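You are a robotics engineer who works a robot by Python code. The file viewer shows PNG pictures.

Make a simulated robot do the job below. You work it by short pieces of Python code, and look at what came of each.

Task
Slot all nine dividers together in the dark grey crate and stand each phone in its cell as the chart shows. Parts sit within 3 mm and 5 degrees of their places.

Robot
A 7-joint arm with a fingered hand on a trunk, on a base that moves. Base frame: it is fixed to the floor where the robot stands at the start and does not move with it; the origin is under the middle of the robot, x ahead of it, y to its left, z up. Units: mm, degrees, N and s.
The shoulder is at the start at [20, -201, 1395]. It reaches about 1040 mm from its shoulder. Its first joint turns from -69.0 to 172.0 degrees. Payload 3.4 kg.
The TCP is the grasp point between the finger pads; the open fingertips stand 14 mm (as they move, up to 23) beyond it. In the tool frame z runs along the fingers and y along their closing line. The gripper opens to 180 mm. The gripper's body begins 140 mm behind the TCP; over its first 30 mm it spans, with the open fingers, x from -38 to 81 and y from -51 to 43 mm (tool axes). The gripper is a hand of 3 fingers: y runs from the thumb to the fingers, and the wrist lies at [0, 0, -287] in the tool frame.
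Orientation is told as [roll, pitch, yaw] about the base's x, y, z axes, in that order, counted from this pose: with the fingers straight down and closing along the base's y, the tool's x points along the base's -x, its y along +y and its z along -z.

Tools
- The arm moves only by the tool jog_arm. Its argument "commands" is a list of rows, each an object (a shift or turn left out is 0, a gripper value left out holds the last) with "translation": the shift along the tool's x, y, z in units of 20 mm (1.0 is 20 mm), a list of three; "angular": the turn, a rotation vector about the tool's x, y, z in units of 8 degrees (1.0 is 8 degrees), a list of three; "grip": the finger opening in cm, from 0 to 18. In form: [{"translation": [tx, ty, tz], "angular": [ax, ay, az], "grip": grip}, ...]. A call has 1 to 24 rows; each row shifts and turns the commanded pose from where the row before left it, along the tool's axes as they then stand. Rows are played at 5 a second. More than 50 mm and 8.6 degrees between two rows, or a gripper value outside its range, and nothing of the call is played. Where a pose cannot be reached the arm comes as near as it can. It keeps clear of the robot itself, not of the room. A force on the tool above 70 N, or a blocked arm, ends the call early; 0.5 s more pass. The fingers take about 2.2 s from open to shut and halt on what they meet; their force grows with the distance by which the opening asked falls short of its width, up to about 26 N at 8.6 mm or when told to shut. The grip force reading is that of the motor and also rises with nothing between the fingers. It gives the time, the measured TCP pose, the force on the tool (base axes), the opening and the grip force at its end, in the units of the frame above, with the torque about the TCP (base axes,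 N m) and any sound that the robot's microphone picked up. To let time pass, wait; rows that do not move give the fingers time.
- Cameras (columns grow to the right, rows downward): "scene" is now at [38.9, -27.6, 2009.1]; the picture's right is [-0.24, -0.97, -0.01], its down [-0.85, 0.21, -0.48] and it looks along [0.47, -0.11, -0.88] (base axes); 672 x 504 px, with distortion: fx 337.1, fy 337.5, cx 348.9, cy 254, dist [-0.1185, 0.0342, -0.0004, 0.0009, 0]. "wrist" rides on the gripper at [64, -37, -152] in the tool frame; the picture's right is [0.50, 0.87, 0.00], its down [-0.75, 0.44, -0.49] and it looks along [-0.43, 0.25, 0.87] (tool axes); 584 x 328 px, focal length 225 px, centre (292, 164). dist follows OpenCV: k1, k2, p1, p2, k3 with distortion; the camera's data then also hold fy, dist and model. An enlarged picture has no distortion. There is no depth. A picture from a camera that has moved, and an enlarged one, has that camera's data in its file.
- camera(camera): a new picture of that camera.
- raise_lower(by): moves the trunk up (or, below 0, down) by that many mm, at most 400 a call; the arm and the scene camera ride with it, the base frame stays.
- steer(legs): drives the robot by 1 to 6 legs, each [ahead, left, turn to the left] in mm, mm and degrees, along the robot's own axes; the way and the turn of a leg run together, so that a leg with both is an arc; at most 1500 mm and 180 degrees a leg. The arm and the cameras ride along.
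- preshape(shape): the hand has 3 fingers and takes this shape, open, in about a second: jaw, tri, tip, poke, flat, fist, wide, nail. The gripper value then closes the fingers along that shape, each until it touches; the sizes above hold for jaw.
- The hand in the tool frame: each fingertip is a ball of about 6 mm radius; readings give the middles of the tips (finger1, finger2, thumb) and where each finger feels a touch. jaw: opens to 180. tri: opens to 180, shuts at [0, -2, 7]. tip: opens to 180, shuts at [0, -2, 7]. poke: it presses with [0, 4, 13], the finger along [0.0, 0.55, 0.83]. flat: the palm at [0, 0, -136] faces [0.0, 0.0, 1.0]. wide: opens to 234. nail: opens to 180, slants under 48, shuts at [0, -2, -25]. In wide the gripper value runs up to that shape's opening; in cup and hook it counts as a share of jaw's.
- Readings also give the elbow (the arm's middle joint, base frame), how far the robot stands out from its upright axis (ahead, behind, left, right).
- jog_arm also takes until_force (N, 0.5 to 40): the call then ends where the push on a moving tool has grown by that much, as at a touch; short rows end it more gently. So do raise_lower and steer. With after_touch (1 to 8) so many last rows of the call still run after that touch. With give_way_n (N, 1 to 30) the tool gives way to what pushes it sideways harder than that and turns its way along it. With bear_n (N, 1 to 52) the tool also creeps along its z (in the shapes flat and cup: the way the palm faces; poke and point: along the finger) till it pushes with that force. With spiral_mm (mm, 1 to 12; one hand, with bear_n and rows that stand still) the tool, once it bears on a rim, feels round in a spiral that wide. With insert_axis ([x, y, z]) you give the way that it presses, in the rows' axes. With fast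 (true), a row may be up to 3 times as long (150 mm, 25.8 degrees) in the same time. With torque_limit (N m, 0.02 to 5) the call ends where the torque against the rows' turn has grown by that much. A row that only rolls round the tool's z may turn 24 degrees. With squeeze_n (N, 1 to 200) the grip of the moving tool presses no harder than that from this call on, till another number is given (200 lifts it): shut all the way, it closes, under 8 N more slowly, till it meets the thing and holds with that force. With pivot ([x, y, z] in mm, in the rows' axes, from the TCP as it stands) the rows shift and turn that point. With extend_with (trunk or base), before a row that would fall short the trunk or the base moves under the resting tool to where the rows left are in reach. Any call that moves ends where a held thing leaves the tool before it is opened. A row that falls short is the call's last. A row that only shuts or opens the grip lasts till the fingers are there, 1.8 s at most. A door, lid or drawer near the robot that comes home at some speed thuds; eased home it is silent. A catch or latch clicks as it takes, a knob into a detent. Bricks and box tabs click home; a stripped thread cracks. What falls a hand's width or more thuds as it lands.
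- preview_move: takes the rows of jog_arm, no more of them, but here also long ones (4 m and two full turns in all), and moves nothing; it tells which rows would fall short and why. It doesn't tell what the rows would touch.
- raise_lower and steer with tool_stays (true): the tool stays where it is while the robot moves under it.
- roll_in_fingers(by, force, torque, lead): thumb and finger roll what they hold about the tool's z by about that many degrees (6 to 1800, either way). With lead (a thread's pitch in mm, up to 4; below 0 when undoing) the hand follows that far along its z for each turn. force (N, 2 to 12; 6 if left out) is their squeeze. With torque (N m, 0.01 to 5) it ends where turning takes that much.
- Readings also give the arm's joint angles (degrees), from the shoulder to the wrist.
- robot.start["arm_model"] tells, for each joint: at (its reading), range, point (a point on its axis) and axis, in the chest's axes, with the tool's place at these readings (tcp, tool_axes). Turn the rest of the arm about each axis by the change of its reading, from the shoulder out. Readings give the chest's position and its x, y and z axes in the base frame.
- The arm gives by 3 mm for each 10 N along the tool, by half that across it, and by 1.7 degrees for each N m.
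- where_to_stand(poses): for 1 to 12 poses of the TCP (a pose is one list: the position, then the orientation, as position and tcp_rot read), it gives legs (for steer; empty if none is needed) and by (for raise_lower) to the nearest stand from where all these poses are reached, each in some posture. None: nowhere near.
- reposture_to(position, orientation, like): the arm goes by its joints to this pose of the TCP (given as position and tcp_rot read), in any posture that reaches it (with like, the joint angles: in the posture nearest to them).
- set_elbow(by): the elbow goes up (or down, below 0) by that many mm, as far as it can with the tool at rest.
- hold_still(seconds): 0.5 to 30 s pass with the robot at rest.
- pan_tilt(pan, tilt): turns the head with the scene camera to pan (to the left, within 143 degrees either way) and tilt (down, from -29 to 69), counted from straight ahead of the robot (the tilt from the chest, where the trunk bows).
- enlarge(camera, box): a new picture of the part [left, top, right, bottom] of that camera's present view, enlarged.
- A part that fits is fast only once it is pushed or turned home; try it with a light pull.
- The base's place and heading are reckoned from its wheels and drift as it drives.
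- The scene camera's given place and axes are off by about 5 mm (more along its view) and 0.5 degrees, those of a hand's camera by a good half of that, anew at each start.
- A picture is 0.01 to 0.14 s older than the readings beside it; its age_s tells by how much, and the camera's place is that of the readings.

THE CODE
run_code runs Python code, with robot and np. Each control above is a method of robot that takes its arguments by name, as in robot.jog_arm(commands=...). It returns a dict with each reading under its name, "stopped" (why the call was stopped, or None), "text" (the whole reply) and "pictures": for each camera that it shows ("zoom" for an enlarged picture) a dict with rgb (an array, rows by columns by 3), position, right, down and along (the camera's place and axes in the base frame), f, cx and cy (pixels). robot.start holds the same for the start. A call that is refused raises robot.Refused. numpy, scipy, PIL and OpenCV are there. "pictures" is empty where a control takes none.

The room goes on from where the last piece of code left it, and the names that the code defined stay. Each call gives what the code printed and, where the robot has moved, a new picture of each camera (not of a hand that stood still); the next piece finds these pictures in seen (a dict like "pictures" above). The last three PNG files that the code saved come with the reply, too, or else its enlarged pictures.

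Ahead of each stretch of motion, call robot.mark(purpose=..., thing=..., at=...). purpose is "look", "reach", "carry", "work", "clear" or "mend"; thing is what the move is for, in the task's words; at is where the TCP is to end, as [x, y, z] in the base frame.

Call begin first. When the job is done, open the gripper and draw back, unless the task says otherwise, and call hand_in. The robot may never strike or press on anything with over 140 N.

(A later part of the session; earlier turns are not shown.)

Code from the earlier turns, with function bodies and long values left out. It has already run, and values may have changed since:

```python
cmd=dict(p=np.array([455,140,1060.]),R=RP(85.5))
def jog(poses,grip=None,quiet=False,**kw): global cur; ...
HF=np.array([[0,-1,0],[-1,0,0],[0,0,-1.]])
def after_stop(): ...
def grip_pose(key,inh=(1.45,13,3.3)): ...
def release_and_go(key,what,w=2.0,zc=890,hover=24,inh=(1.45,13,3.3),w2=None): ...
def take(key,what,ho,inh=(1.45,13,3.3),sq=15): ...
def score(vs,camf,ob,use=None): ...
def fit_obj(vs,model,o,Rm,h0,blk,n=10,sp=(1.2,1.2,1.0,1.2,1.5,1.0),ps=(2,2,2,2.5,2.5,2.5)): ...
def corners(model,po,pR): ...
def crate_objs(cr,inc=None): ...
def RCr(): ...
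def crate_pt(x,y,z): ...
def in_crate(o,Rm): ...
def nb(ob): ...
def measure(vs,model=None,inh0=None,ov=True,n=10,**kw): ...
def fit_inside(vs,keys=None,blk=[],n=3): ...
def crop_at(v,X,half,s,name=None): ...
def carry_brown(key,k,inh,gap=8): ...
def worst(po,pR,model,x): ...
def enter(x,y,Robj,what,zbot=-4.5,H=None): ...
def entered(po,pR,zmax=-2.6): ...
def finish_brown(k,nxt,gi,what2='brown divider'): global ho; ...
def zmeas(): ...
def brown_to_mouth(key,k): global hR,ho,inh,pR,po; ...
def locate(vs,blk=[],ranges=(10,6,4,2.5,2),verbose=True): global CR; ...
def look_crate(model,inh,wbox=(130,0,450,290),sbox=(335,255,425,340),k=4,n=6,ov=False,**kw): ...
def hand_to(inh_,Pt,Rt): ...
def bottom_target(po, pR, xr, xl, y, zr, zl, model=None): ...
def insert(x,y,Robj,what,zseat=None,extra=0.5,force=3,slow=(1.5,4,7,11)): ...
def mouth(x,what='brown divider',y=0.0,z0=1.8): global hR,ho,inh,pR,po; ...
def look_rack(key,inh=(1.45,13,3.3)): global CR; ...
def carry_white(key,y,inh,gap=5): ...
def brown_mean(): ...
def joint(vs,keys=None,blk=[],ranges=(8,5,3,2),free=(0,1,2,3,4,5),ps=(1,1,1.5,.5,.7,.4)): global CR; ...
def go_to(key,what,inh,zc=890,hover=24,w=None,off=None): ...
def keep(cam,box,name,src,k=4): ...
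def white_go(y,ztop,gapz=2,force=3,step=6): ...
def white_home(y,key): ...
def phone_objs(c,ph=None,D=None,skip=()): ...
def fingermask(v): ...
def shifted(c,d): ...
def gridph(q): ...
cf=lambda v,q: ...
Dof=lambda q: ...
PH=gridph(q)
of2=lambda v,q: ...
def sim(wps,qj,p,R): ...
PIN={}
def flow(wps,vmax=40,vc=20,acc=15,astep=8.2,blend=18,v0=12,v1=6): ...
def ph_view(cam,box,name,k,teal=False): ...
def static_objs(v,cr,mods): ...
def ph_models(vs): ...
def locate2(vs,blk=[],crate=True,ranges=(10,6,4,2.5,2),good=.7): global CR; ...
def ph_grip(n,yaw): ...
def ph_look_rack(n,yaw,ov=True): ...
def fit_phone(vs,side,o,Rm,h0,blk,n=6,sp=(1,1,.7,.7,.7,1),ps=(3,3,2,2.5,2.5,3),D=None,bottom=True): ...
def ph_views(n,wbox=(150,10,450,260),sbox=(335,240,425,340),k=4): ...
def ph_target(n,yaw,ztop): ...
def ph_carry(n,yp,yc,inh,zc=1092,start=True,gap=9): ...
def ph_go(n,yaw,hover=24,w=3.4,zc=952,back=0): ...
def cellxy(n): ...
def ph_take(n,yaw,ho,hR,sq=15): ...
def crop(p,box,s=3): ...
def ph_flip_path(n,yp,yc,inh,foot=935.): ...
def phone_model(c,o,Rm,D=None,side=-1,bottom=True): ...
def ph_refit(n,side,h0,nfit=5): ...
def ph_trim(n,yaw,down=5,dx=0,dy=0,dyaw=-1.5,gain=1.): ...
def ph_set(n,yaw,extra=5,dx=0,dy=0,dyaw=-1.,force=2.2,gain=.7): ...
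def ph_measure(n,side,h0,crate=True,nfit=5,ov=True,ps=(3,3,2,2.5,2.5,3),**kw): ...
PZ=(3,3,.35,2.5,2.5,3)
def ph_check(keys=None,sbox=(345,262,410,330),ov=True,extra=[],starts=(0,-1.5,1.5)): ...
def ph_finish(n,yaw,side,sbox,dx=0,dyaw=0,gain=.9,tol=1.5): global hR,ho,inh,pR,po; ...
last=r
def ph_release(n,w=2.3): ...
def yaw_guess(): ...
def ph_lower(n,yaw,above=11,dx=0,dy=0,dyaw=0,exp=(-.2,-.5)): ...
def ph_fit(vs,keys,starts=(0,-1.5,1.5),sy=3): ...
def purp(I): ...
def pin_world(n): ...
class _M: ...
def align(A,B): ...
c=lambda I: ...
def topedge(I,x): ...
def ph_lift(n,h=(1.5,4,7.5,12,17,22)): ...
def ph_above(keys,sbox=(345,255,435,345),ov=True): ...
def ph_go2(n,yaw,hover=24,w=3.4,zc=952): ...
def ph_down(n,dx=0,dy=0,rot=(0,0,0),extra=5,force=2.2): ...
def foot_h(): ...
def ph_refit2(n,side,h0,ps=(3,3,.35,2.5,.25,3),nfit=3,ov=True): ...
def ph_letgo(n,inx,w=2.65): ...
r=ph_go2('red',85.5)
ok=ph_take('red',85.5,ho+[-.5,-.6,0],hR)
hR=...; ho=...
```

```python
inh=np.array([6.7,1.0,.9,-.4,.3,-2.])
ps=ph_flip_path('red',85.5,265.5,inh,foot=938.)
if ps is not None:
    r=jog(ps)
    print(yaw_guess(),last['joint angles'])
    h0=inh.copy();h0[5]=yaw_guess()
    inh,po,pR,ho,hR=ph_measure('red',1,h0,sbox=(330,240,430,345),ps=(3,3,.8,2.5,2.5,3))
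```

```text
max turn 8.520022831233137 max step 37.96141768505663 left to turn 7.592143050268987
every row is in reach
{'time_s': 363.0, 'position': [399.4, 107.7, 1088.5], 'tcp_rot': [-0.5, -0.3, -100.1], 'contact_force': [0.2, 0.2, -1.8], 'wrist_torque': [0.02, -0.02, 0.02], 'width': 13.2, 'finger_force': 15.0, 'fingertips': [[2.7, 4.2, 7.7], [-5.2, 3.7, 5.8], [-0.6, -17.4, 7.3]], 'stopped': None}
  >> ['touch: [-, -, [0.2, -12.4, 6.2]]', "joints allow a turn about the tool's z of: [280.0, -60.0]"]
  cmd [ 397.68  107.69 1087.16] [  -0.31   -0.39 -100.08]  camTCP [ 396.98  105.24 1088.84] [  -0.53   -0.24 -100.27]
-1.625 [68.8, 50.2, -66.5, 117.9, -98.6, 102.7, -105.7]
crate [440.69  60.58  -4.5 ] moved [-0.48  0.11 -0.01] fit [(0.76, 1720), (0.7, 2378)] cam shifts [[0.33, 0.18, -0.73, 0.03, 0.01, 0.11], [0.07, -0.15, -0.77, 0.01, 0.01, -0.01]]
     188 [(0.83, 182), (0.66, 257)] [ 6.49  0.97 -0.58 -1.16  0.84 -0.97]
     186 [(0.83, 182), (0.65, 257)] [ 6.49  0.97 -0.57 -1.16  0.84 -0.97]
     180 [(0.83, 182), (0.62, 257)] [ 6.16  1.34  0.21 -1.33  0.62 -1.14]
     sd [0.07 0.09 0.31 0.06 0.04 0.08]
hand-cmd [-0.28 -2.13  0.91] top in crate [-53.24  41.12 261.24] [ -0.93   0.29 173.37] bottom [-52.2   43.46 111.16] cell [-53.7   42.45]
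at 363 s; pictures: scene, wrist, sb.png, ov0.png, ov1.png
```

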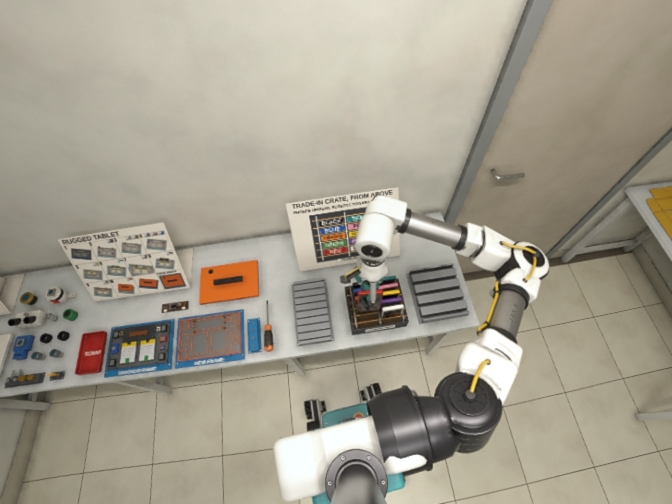

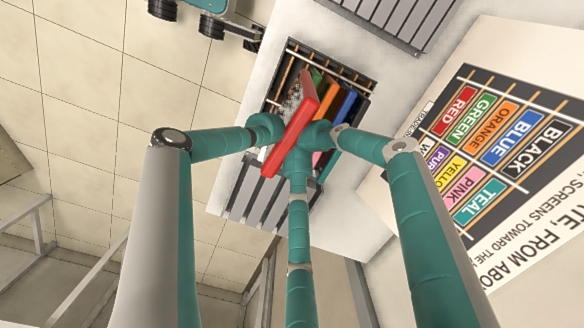

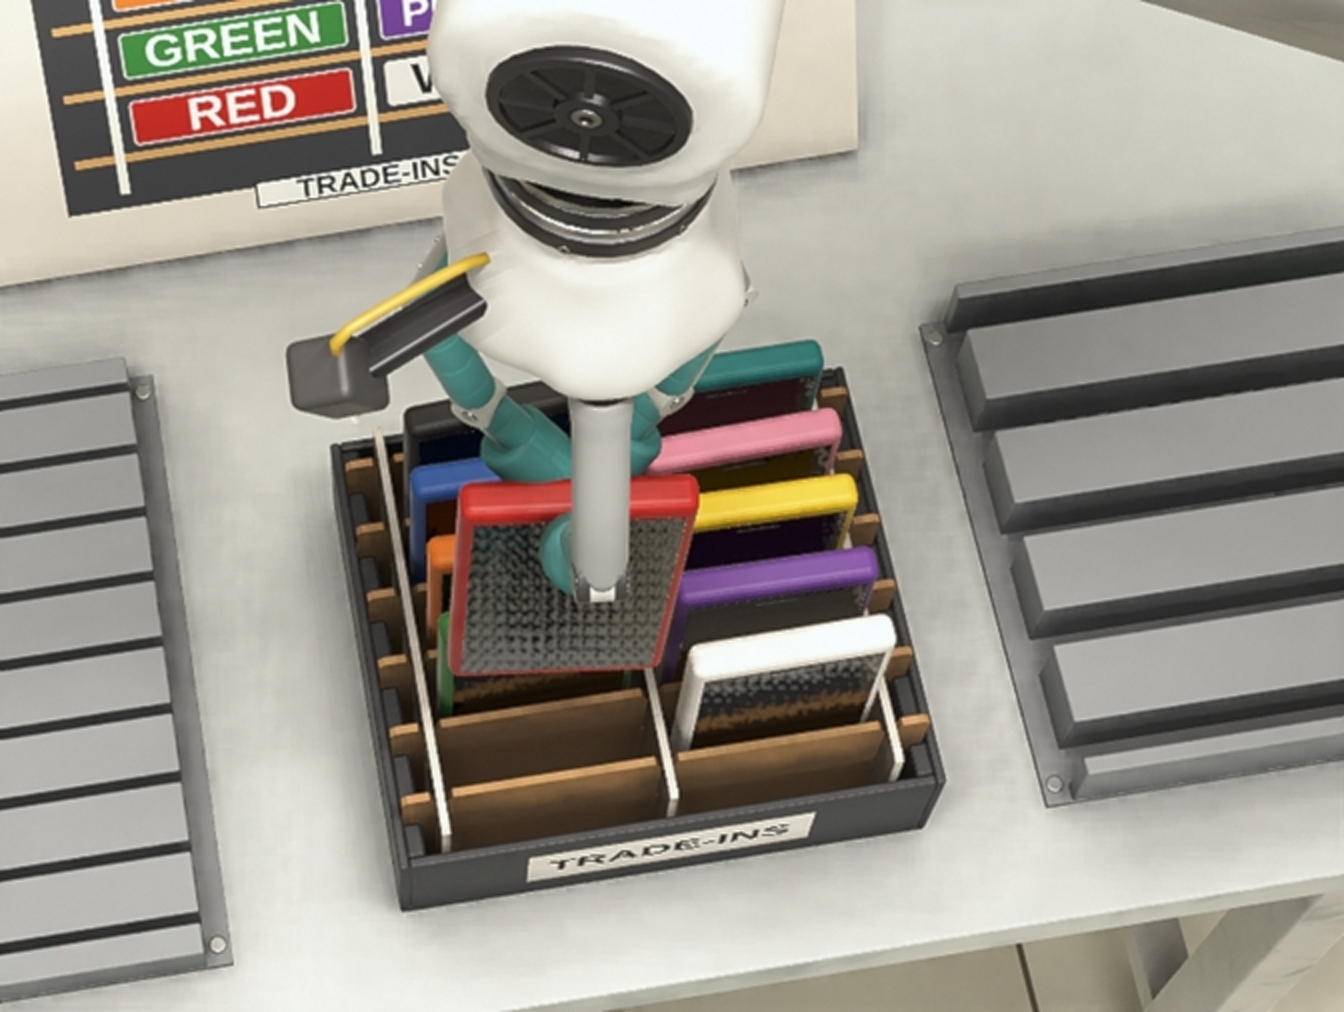

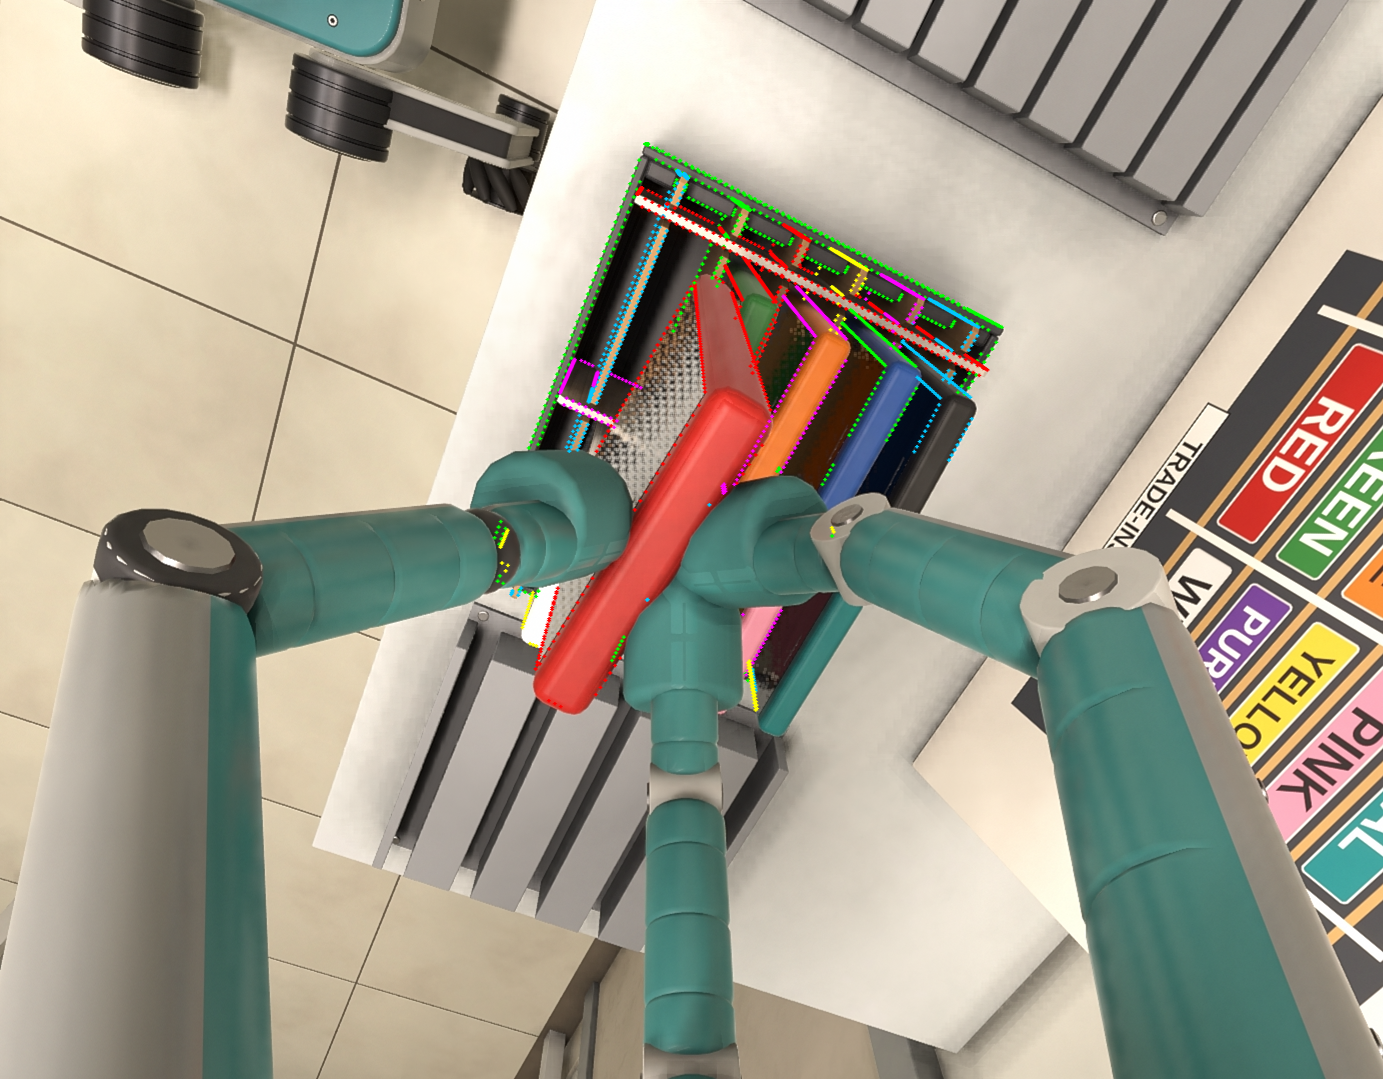

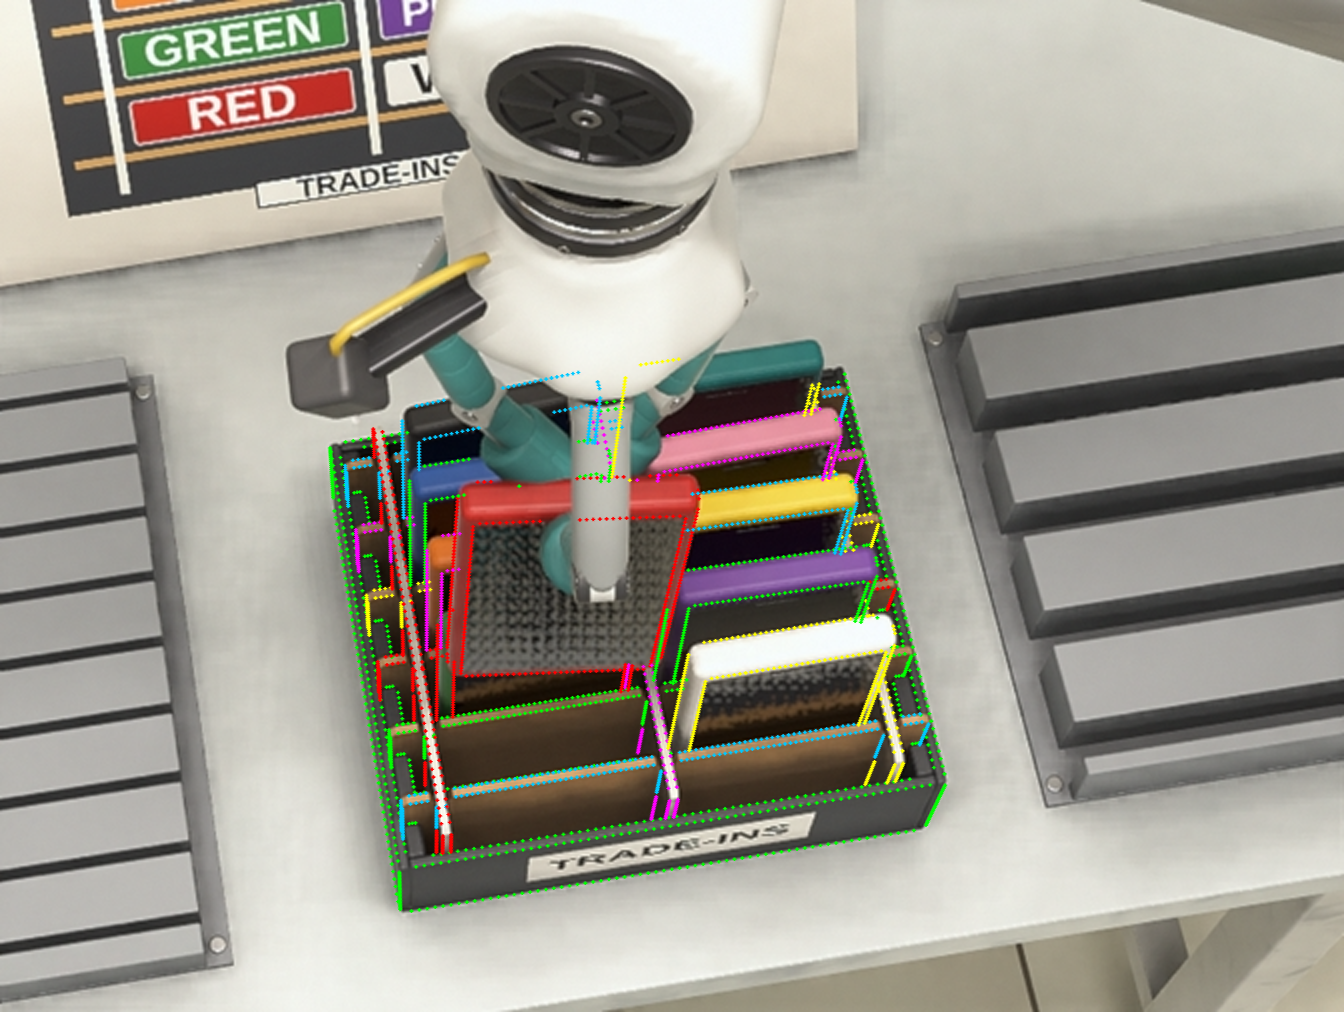

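```python
inhH=inh.copy();inhH[2]=.3;inhH[4]=.7
r=ph_lower('red',265.5,above=11,dx=-0.2,dy=0,dyaw=0,exp=(-.5,-2.3))
print(yaw_guess())
_=ph_measure('red',1,inhH,sbox=(335,258,425,348),ps=PZ,nfit=3,ov=False)
inh,po,pR,ho,hR=ph_refit2('red',1,inhH)
```

```text
shift [-0.42  2.26 -0.05] [ -0.62  -1.32 -93.45] 156.85820788080798
{'time_s': 366.0, 'position': [397.0, 108.8, 931.7], 'tcp_rot': [-0.7, -1.2, -93.5], 'contact_force': [0.2, 0.9, -1.4], 'wrist_torque': [0.01, -0.02, 0.01], 'width': 13.2, 'finger_force': 15.0, 'fingertips': [[2.7, 4.2, 7.7], [-5.2, 3.7, 5.8], [-0.6, -17.4, 7.3]], 'stopped': None}
  >> ['touch: [-, -, [0.3, -12.9, 5.6]]', "joints allow a turn about the tool's z of: [300.0, -60.0]"]
  cmd [397.26 109.95 930.25] [ -0.62  -1.32 -93.45]  camTCP [398.07 107.6  931.12] [ -0.74  -1.12 -93.5 ]
-1.625
crate [440.86  60.81  -4.5 ] moved [ 0.17  0.23 -0.  ] fit [(0.69, 1812), (0.56, 2678)] cam shifts [[-0.9, -0.08, 0.21, -0.01, 0.09, 0.01], [0.36, -0.07, -1.01, 0.02, 0.01, -0.0]]
     170 [(0.89, 179), (0.64, 186)] [ 6.59  0.8   0.39 -1.06  0.83 -1.05]
     168 [(0.89, 179), (0.64, 186)] [ 6.59  0.79  0.4  -1.06  0.83 -1.05]
     110 [(0.73, 183), (0.47, 185)] [ 5.21  1.7   0.29 -1.57  0.29 -0.33]
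     sd [0.07 0.1  0.24 0.08 0.05 0.09]
hand-cmd [-0.31 -2.45  1.05] top in crate [-54.01  42.2  105.48] [  0.1    0.02 179.96] bottom [-53.95  41.93 -44.62] cell [-53.7   42.45]
     151 [(0.87, 154), (0.64, 186)] [ 6.57  0.82  0.37 -1.08  0.79 -1.07]
     151 [(0.86, 154), (0.65, 185)] [ 6.57  0.82  0.36 -1.09  0.79 -1.06]
     136 [(0.8, 155), (0.61, 186)] [ 6.18  0.92  0.26 -1.12  0.73 -0.63]
     sd [0.08 0.11 0.25 0.11 0.11 0.09]
top in crate [-53.99  42.17 105.46] [  0.07  -0.02 179.95] bottom [-54.03  41.98 -44.64] cell [-53.7   42.45]
at 366 s; pictures: scene, wrist, sb.png, ov0.png, ov1.png
```

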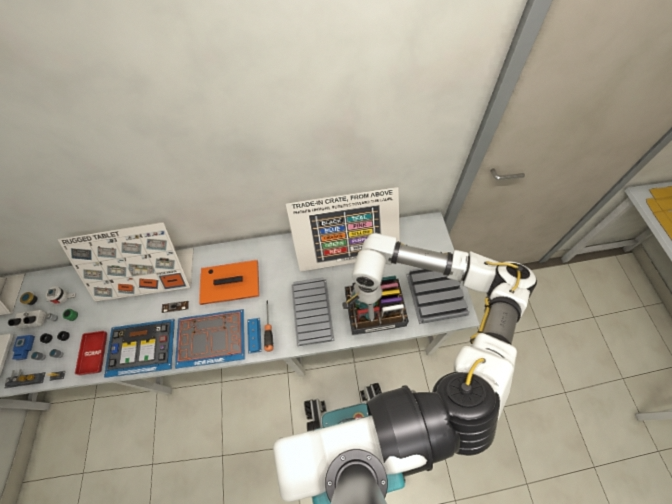

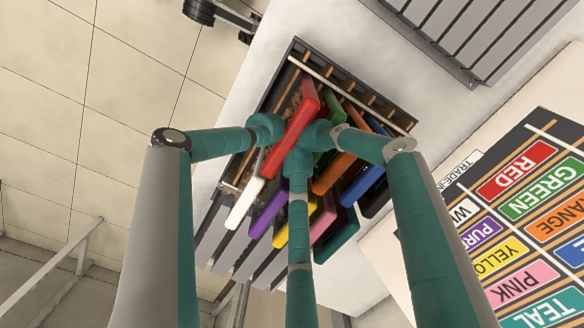

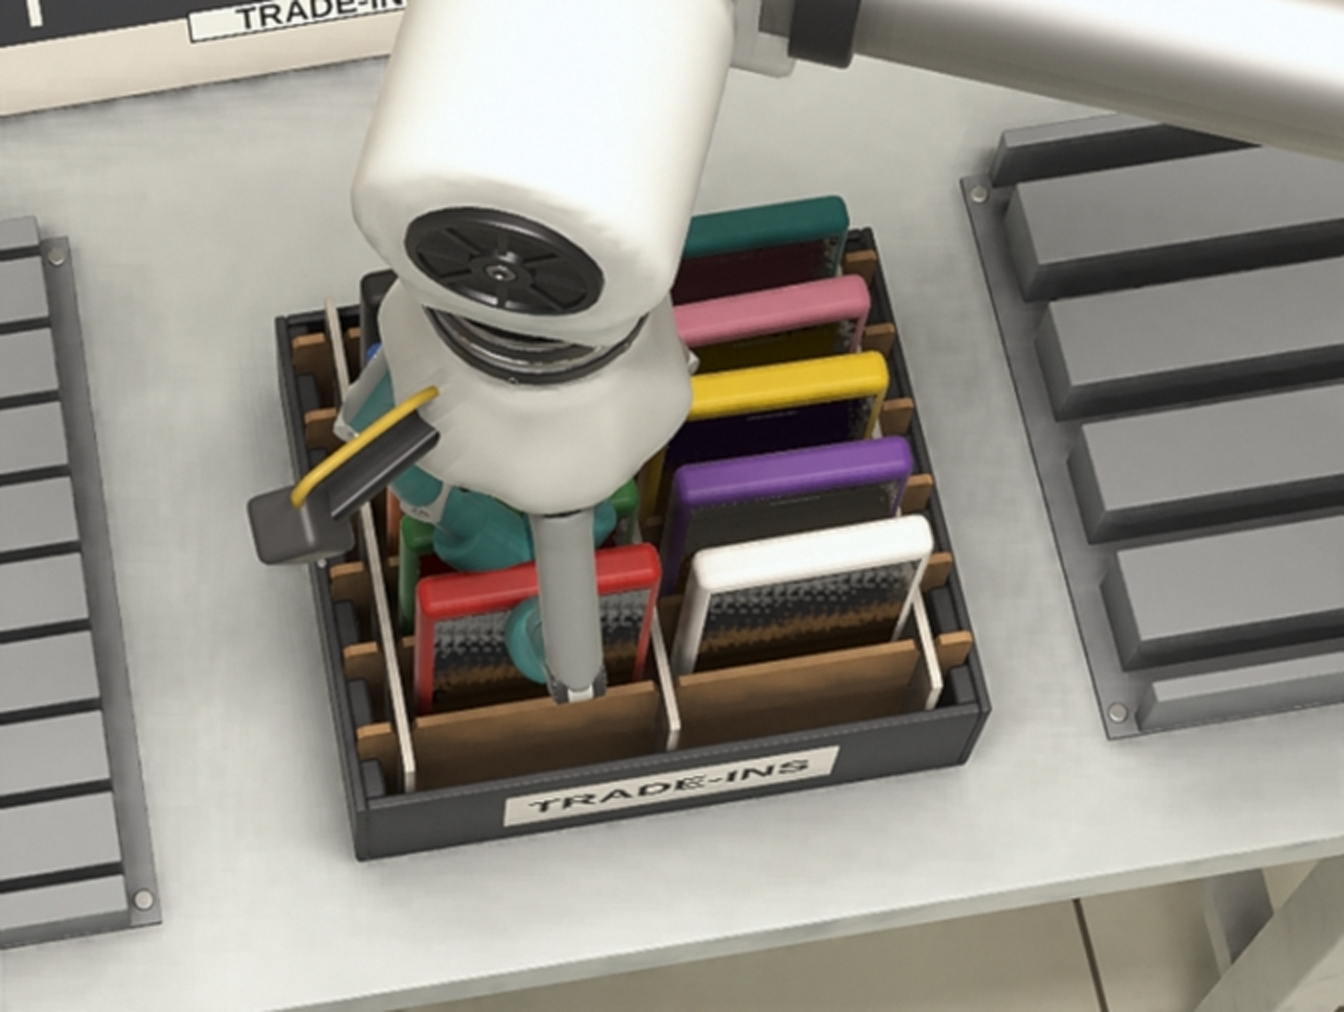

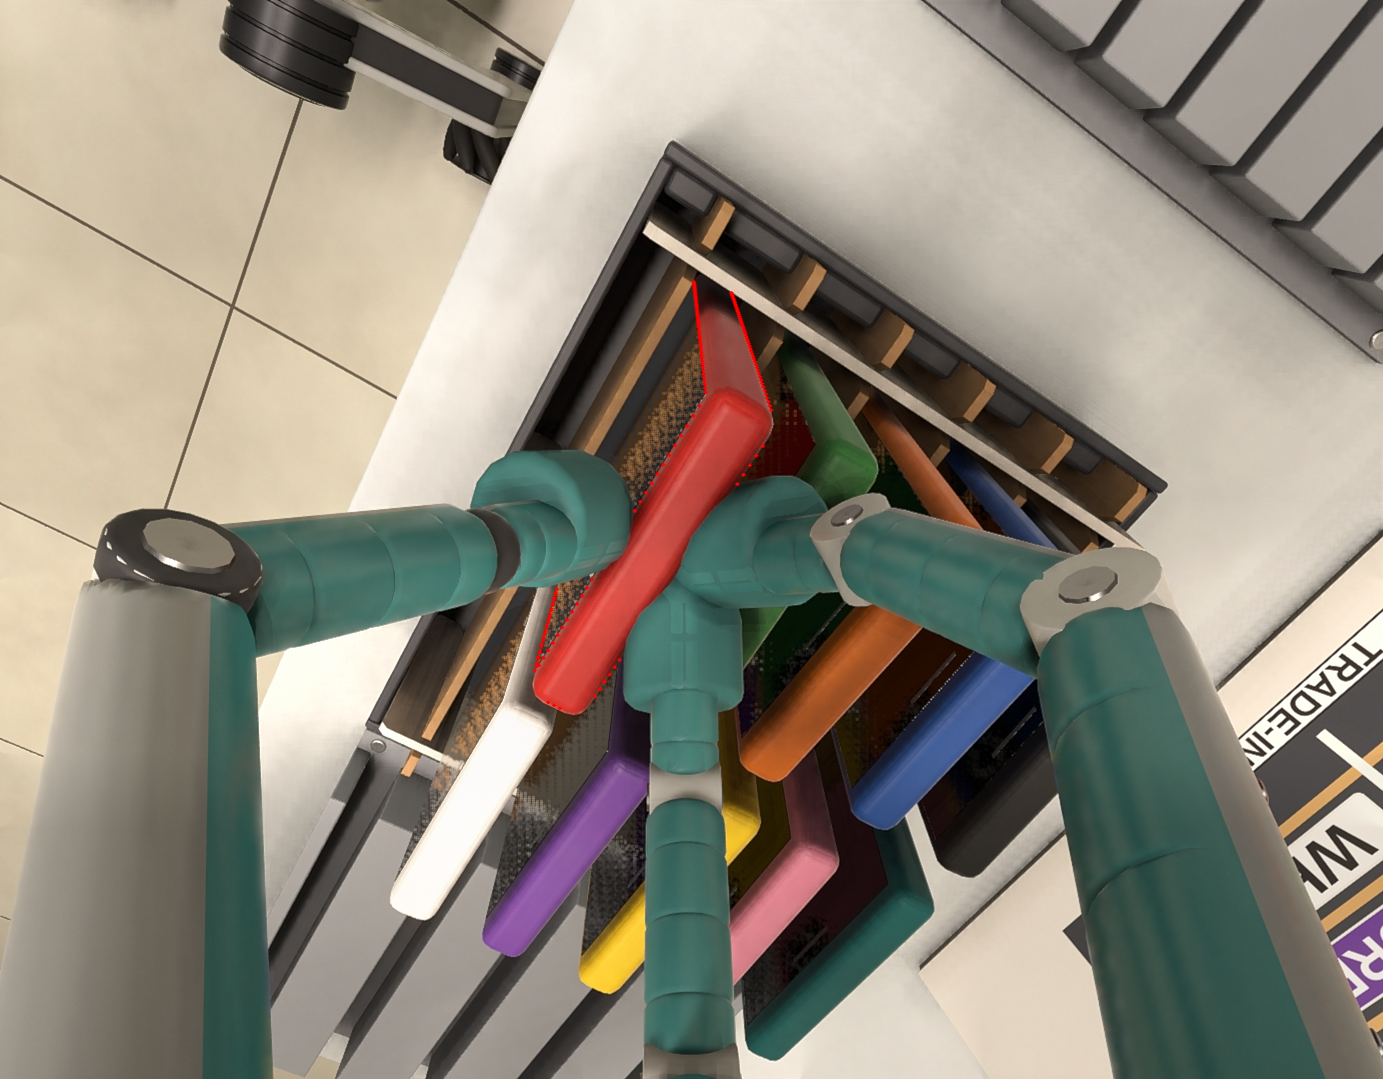

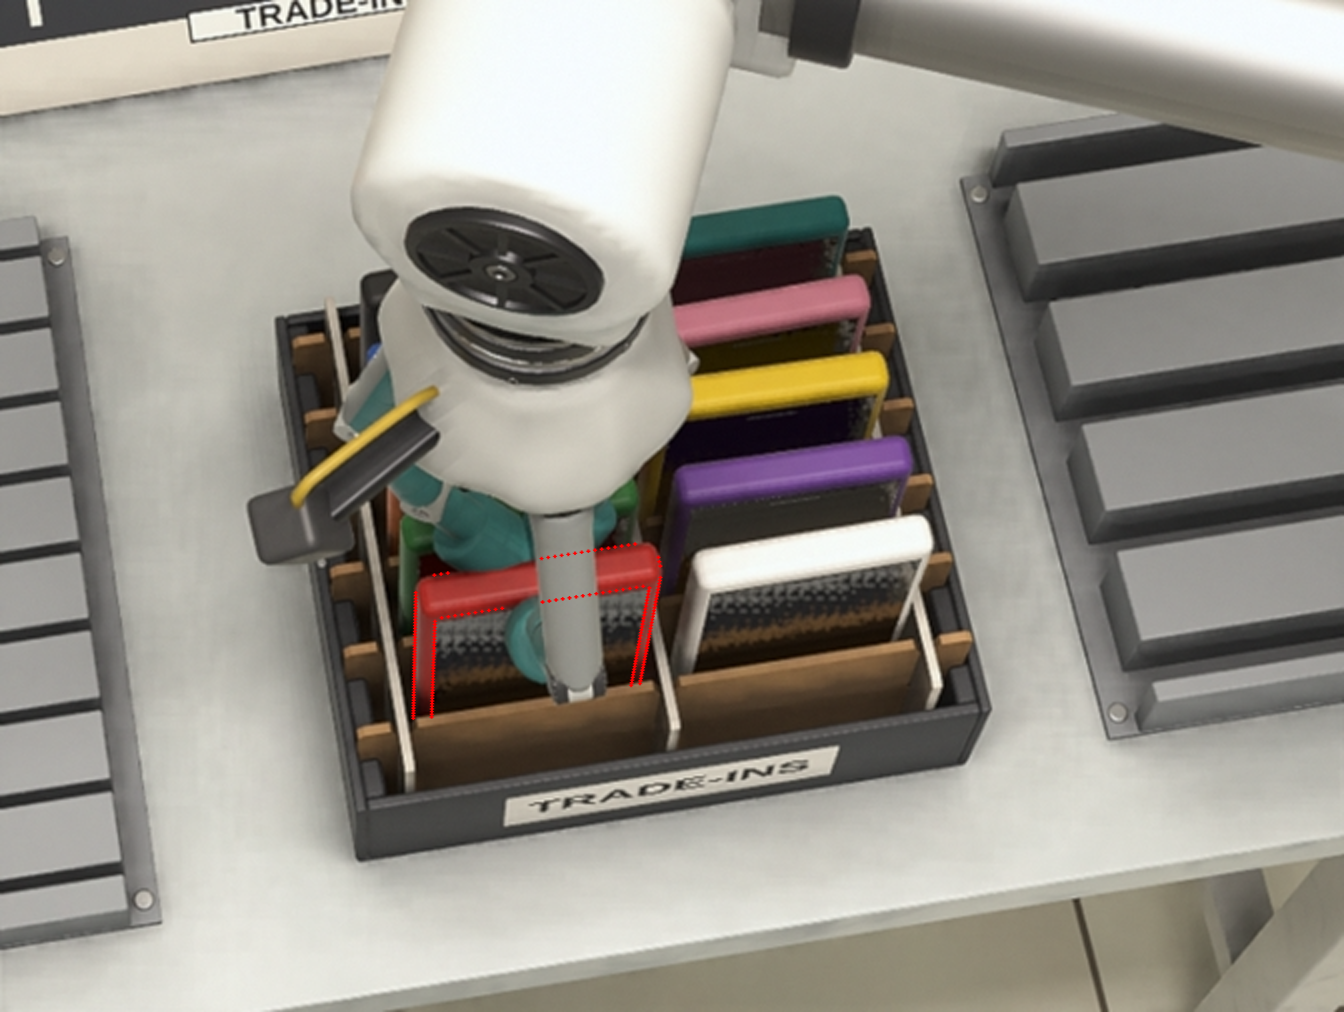

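```python
ok=ph_down('red',dx=0,dy=0)
_=ph_measure('red',1,inh,sbox=(335,258,425,348),ps=PZ,nfit=1,ov=False)
inh,po,pR,ho,hR=ph_refit2('red',1,inh)
```

```text
shift [0. 0. 0.] [ -0.62  -1.32 -93.45] 12.079752927149912
{'time_s': 368.2, 'position': [397.8, 108.4, 918.5], 'tcp_rot': [-0.7, -1.2, -93.5], 'contact_force': [-1.1, 0.1, -1.3], 'wrist_torque': [-0.05, -0.02, 0.04], 'width': 13.3, 'finger_force': 14.8, 'fingertips': [[2.7, 4.2, 7.7], [-5.2, 3.7, 5.8], [-0.6, -17.4, 7.3]], 'stopped': "stopped in row 9: the force on the tool changed by as much as was asked; the commanded pose now lies on the row's line, as far along as the tool got"}
  >> ['touch: [-, -, [-0.1, -12.7, 5.4]]', "joints allow a turn about the tool's z of: [310.0, -60.0]", "stopped in row 9: the force on the tool changed by as much as was asked; the commanded pose now lies on the row's line, as far along as the tool got"]
  cmd [397.26 109.95 913.25] [ -0.62  -1.32 -93.45]  camTCP [398.69 108.55 918.92] [ -0.77  -1.23 -93.48]
went 12.699859227950355 expected 12.079752927149912
crate [440.91  61.32  -4.5 ] moved [0.05 0.51 0.  ] fit [(0.66, 1762), (0.55, 2706)] cam shifts [[-0.84, -0.81, -0.02, 0.07, 0.05, -0.03], [0.39, 0.15, -1.06, 0.03, 0.01, 0.0]]
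     158 [(0.88, 176), (0.63, 172)] [ 6.54  0.76  0.46 -0.99  0.98 -0.9 ]
     sd [0.07 0.1  0.24 0.09 0.05 0.09]
hand-cmd [ 0.41 -2.03  0.07] top in crate [-53.29  42.2   93.04] [   0.18    0.16 -179.91] bottom [-52.86  41.73 -57.06] cell [-53.7   42.45]
     142 [(0.86, 150), (0.64, 172)] [ 6.51  0.8   0.42 -1.07  0.87 -0.91]
     140 [(0.85, 150), (0.63, 172)] [ 6.51  0.8   0.43 -1.07  0.87 -0.9 ]
     112 [(0.82, 148), (0.51, 167)] [ 7.66  0.72  0.65 -1.27  0.6  -2.93]
     sd [0.08 0.11 0.25 0.12 0.11 0.09]
top in crate [-53.25  42.16  93.  ] [   0.1     0.06 -179.92] bottom [-53.11  41.91 -57.1 ] cell [-53.7   42.45]
at 368 s; pictures: scene, wrist, sb.png, ov0.png, ov1.png
```

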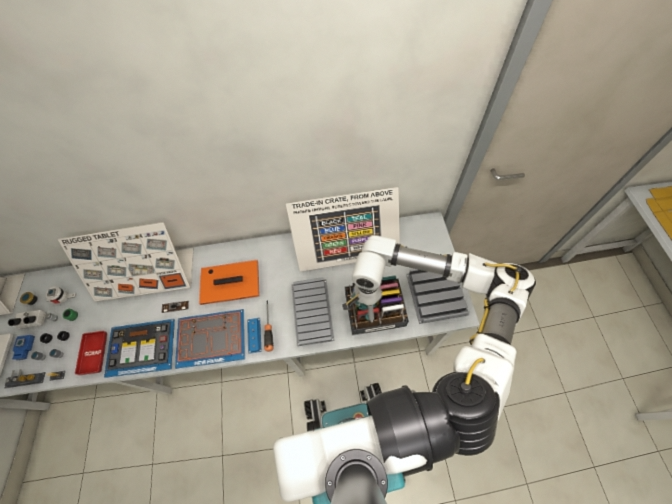

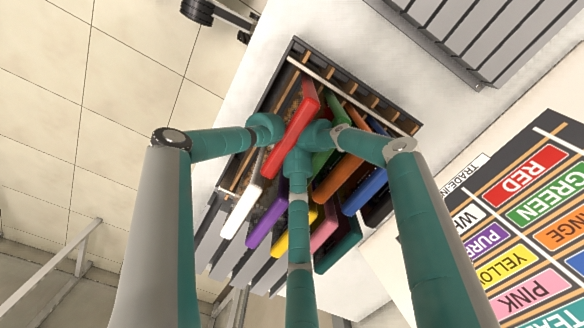

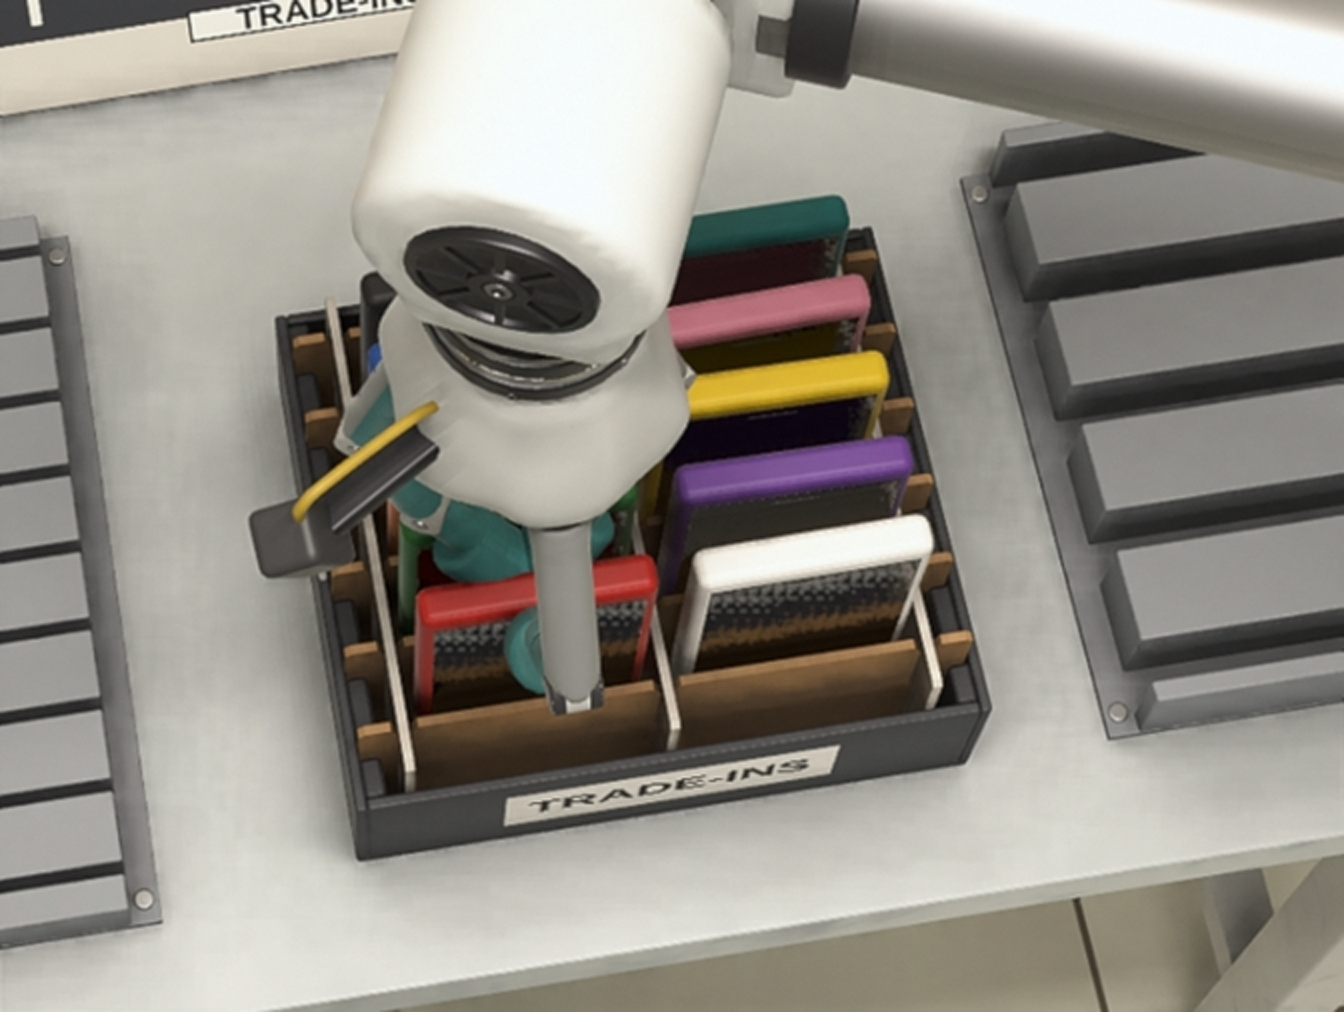

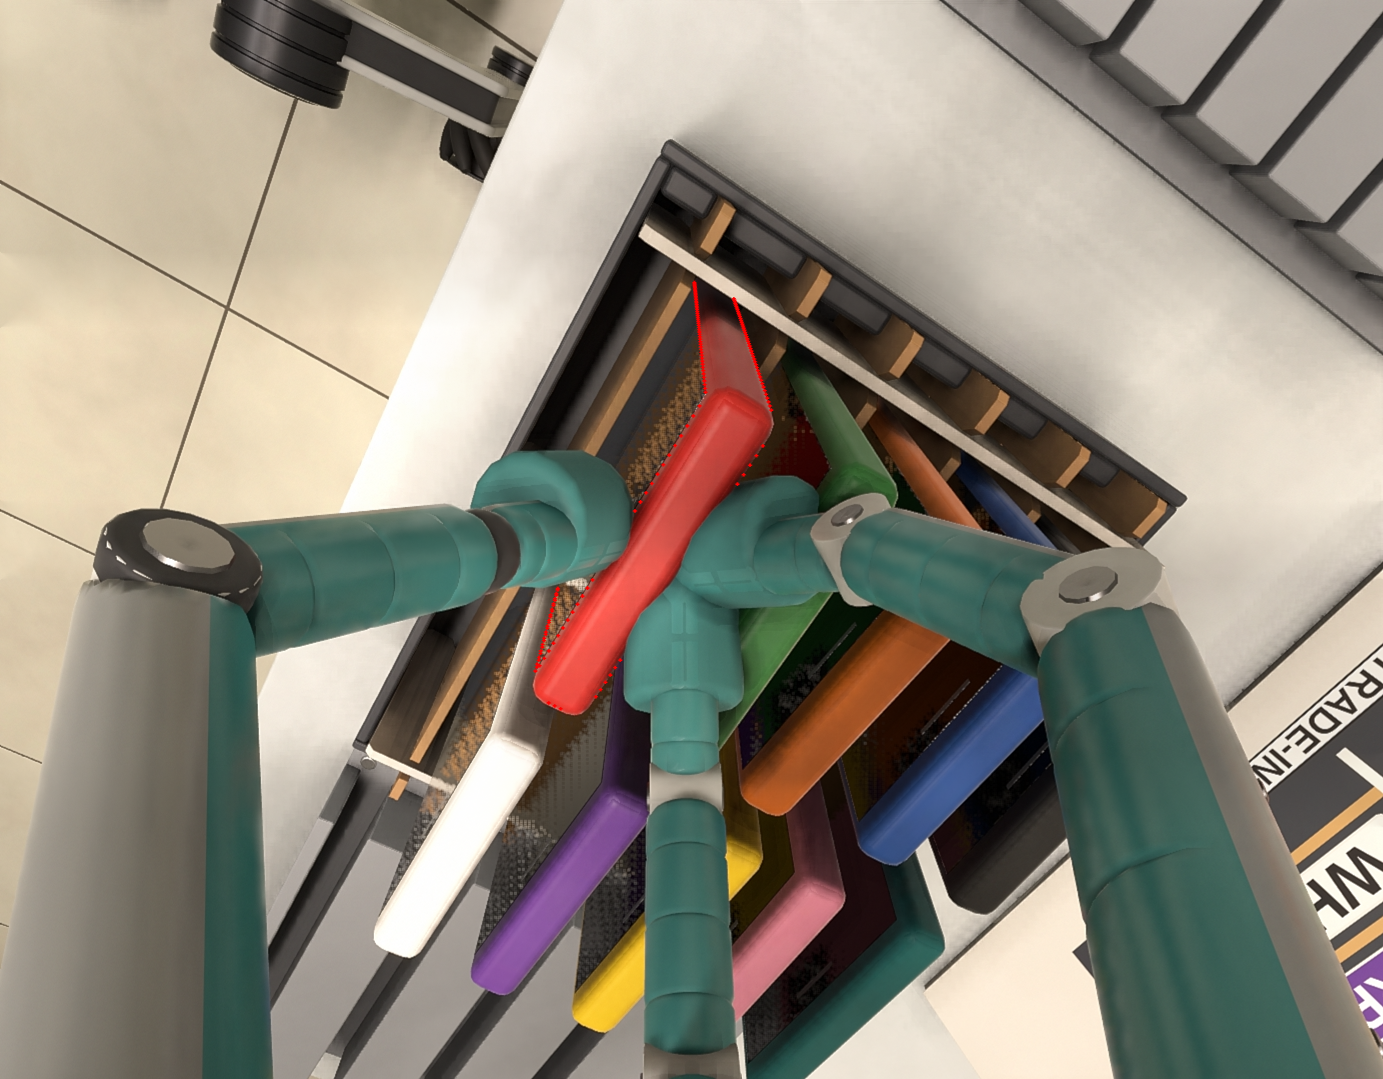

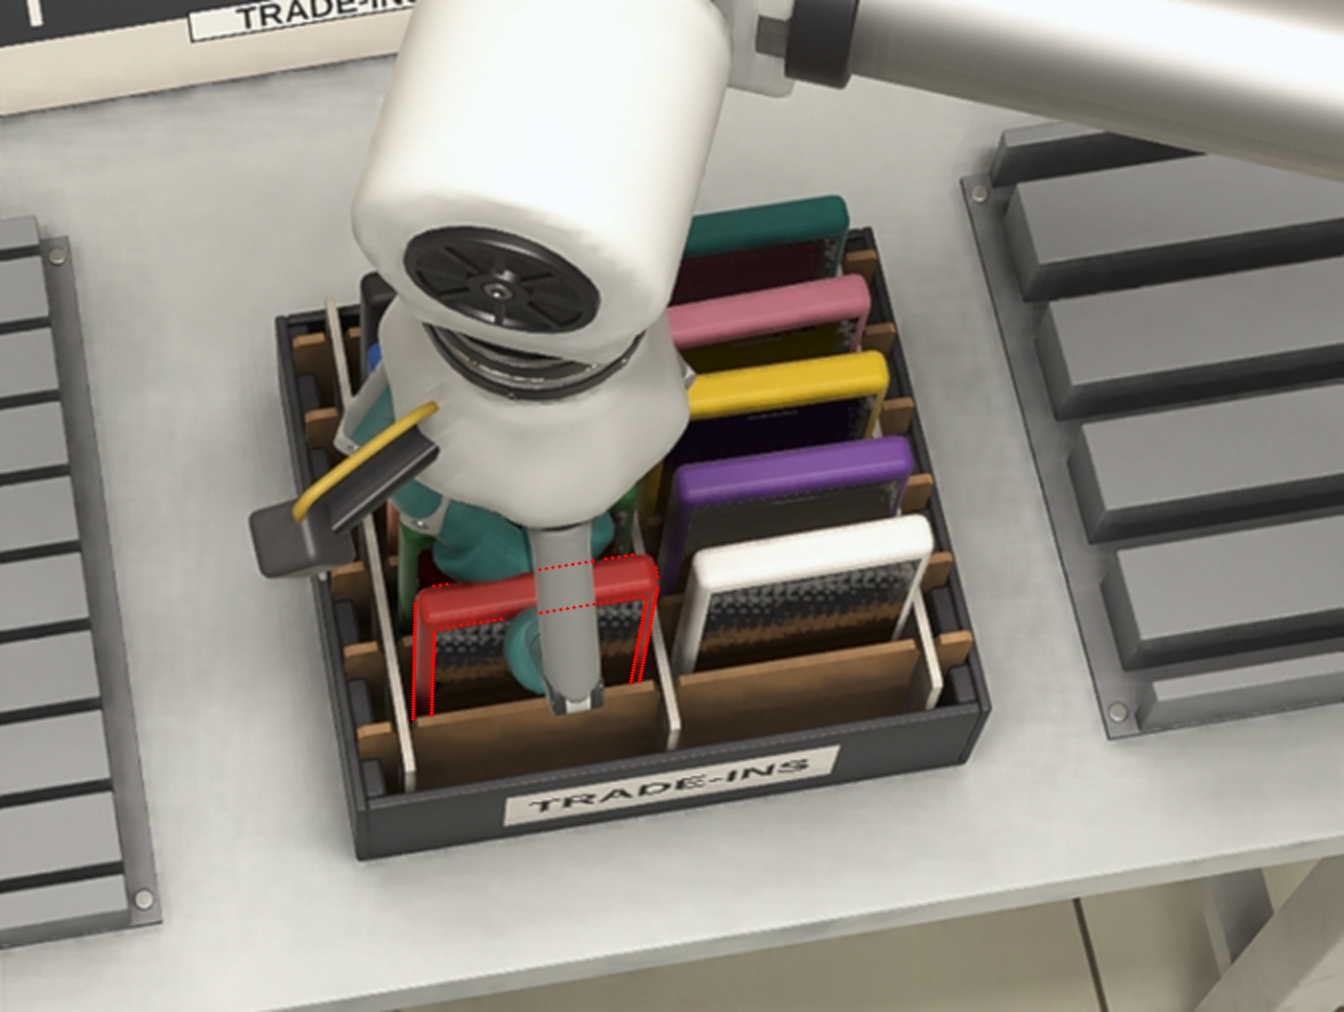

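```python
r=ph_release('red',w=2.2)
PIN['red']=np.array([-53.2,42.1,93.3,0,0,0.])
if r['finger_force']<1.5:
    if ph_letgo('red',inh[0]):
        y=ph_above(['red','green'],sbox=(335,258,425,348))
```

```text
{'time_s': 369.7, 'position': [398.5, 107.6, 919.4], 'tcp_rot': [-0.6, -1.2, -93.4], 'contact_force': [0.7, 0.3, 0.4], 'wrist_torque': [0.0, -0.03, 0.02], 'width': 15.8, 'finger_force': 0.1, 'fingertips': [[6.1, 7.7, 7.4], [-7.7, 6.5, 7.4], [0.7, -16.4, 7.5]], 'stopped': None}
  >> ['mean force: [0.11, 0.13, -0.36]', 'touch: [[6.6, 2.6, 6.9], [-8.7, 0.6, 6.4], [-0.1, -12.4, 6.9]]', "joints allow a turn about the tool's z of: [310.0, -60.0]"]
  cmd [397.26 109.95 918.71] [ -0.62  -1.32 -93.45]  camTCP [399.06 106.7  919.03] [ -0.7   -1.19 -93.52]
{'time_s': 370.7, 'position': [396.0, 107.8, 918.5], 'tcp_rot': [-0.6, -1.2, -93.4], 'contact_force': [-0.9, -0.4, -0.1], 'wrist_torque': [0.01, -0.02, -0.03], 'width': 26.3, 'finger_force': 0.1, 'fingertips': [[18.6, 9.9, 7.8], [-17.0, 9.1, 8.2], [-0.6, -19.0, 7.2]], 'stopped': None}
  >> ["joints allow a turn about the tool's z of: [310.0, -60.0]"]
  cmd [395.25 110.07 919.01] [ -0.62  -1.32 -93.45]  camTCP [396.38 108.23 919.83] [ -0.74  -1.13 -93.4 ]
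{'time_s': 372.9, 'position': [395.8, 107.8, 938.8], 'tcp_rot': [-0.6, -1.2, -93.4], 'contact_force': [-0.5, -0.6, -0.4], 'wrist_torque': [-0.01, 0.0, -0.01], 'width': 26.2, 'finger_force': 0.0, 'fingertips': [[16.8, 9.5, 7.4], [-17.0, 9.1, 8.2], [-0.6, -19.0, 7.2]], 'stopped': None}
  >> ["joints allow a turn about the tool's z of: [300.0, -60.0]"]
  cmd [395.25 110.07 940.71] [ -0.62  -1.32 -93.45]  camTCP [394.92 108.49 940.3 ] [ -0.78  -1.22 -93.44]
crate [440.58  61.51  -4.5 ] moved [-0.33  0.2   0.  ] fit [(0.69, 2040), (0.55, 2843)] cam shifts [[0.18, -0.85, -0.29, 0.1, -0.03, -0.03], [0.08, 0.32, -0.93, 0.03, 0.01, 0.01]]
red off centre [ 0.85 -0.56] yaw 0.02 [(65, 0.8), (63, 0.5), (60, -0.1)]
green off centre [-1.84  0.49] yaw 2.61 [(36, -1.8), (35, -1.8), (31, -0.1)]
red off centre [ 0.51 -0.22] yaw 0.12 [(131, 0.5), (130, 0.5), (130, 0.5)]
green off centre [-1.79  0.41] yaw 2.45 [(55, -1.8), (54, -1.8), (54, -1.8)]
at 373 s; pictures: scene, wrist, sb.png, ov0.png, ov1.png
```

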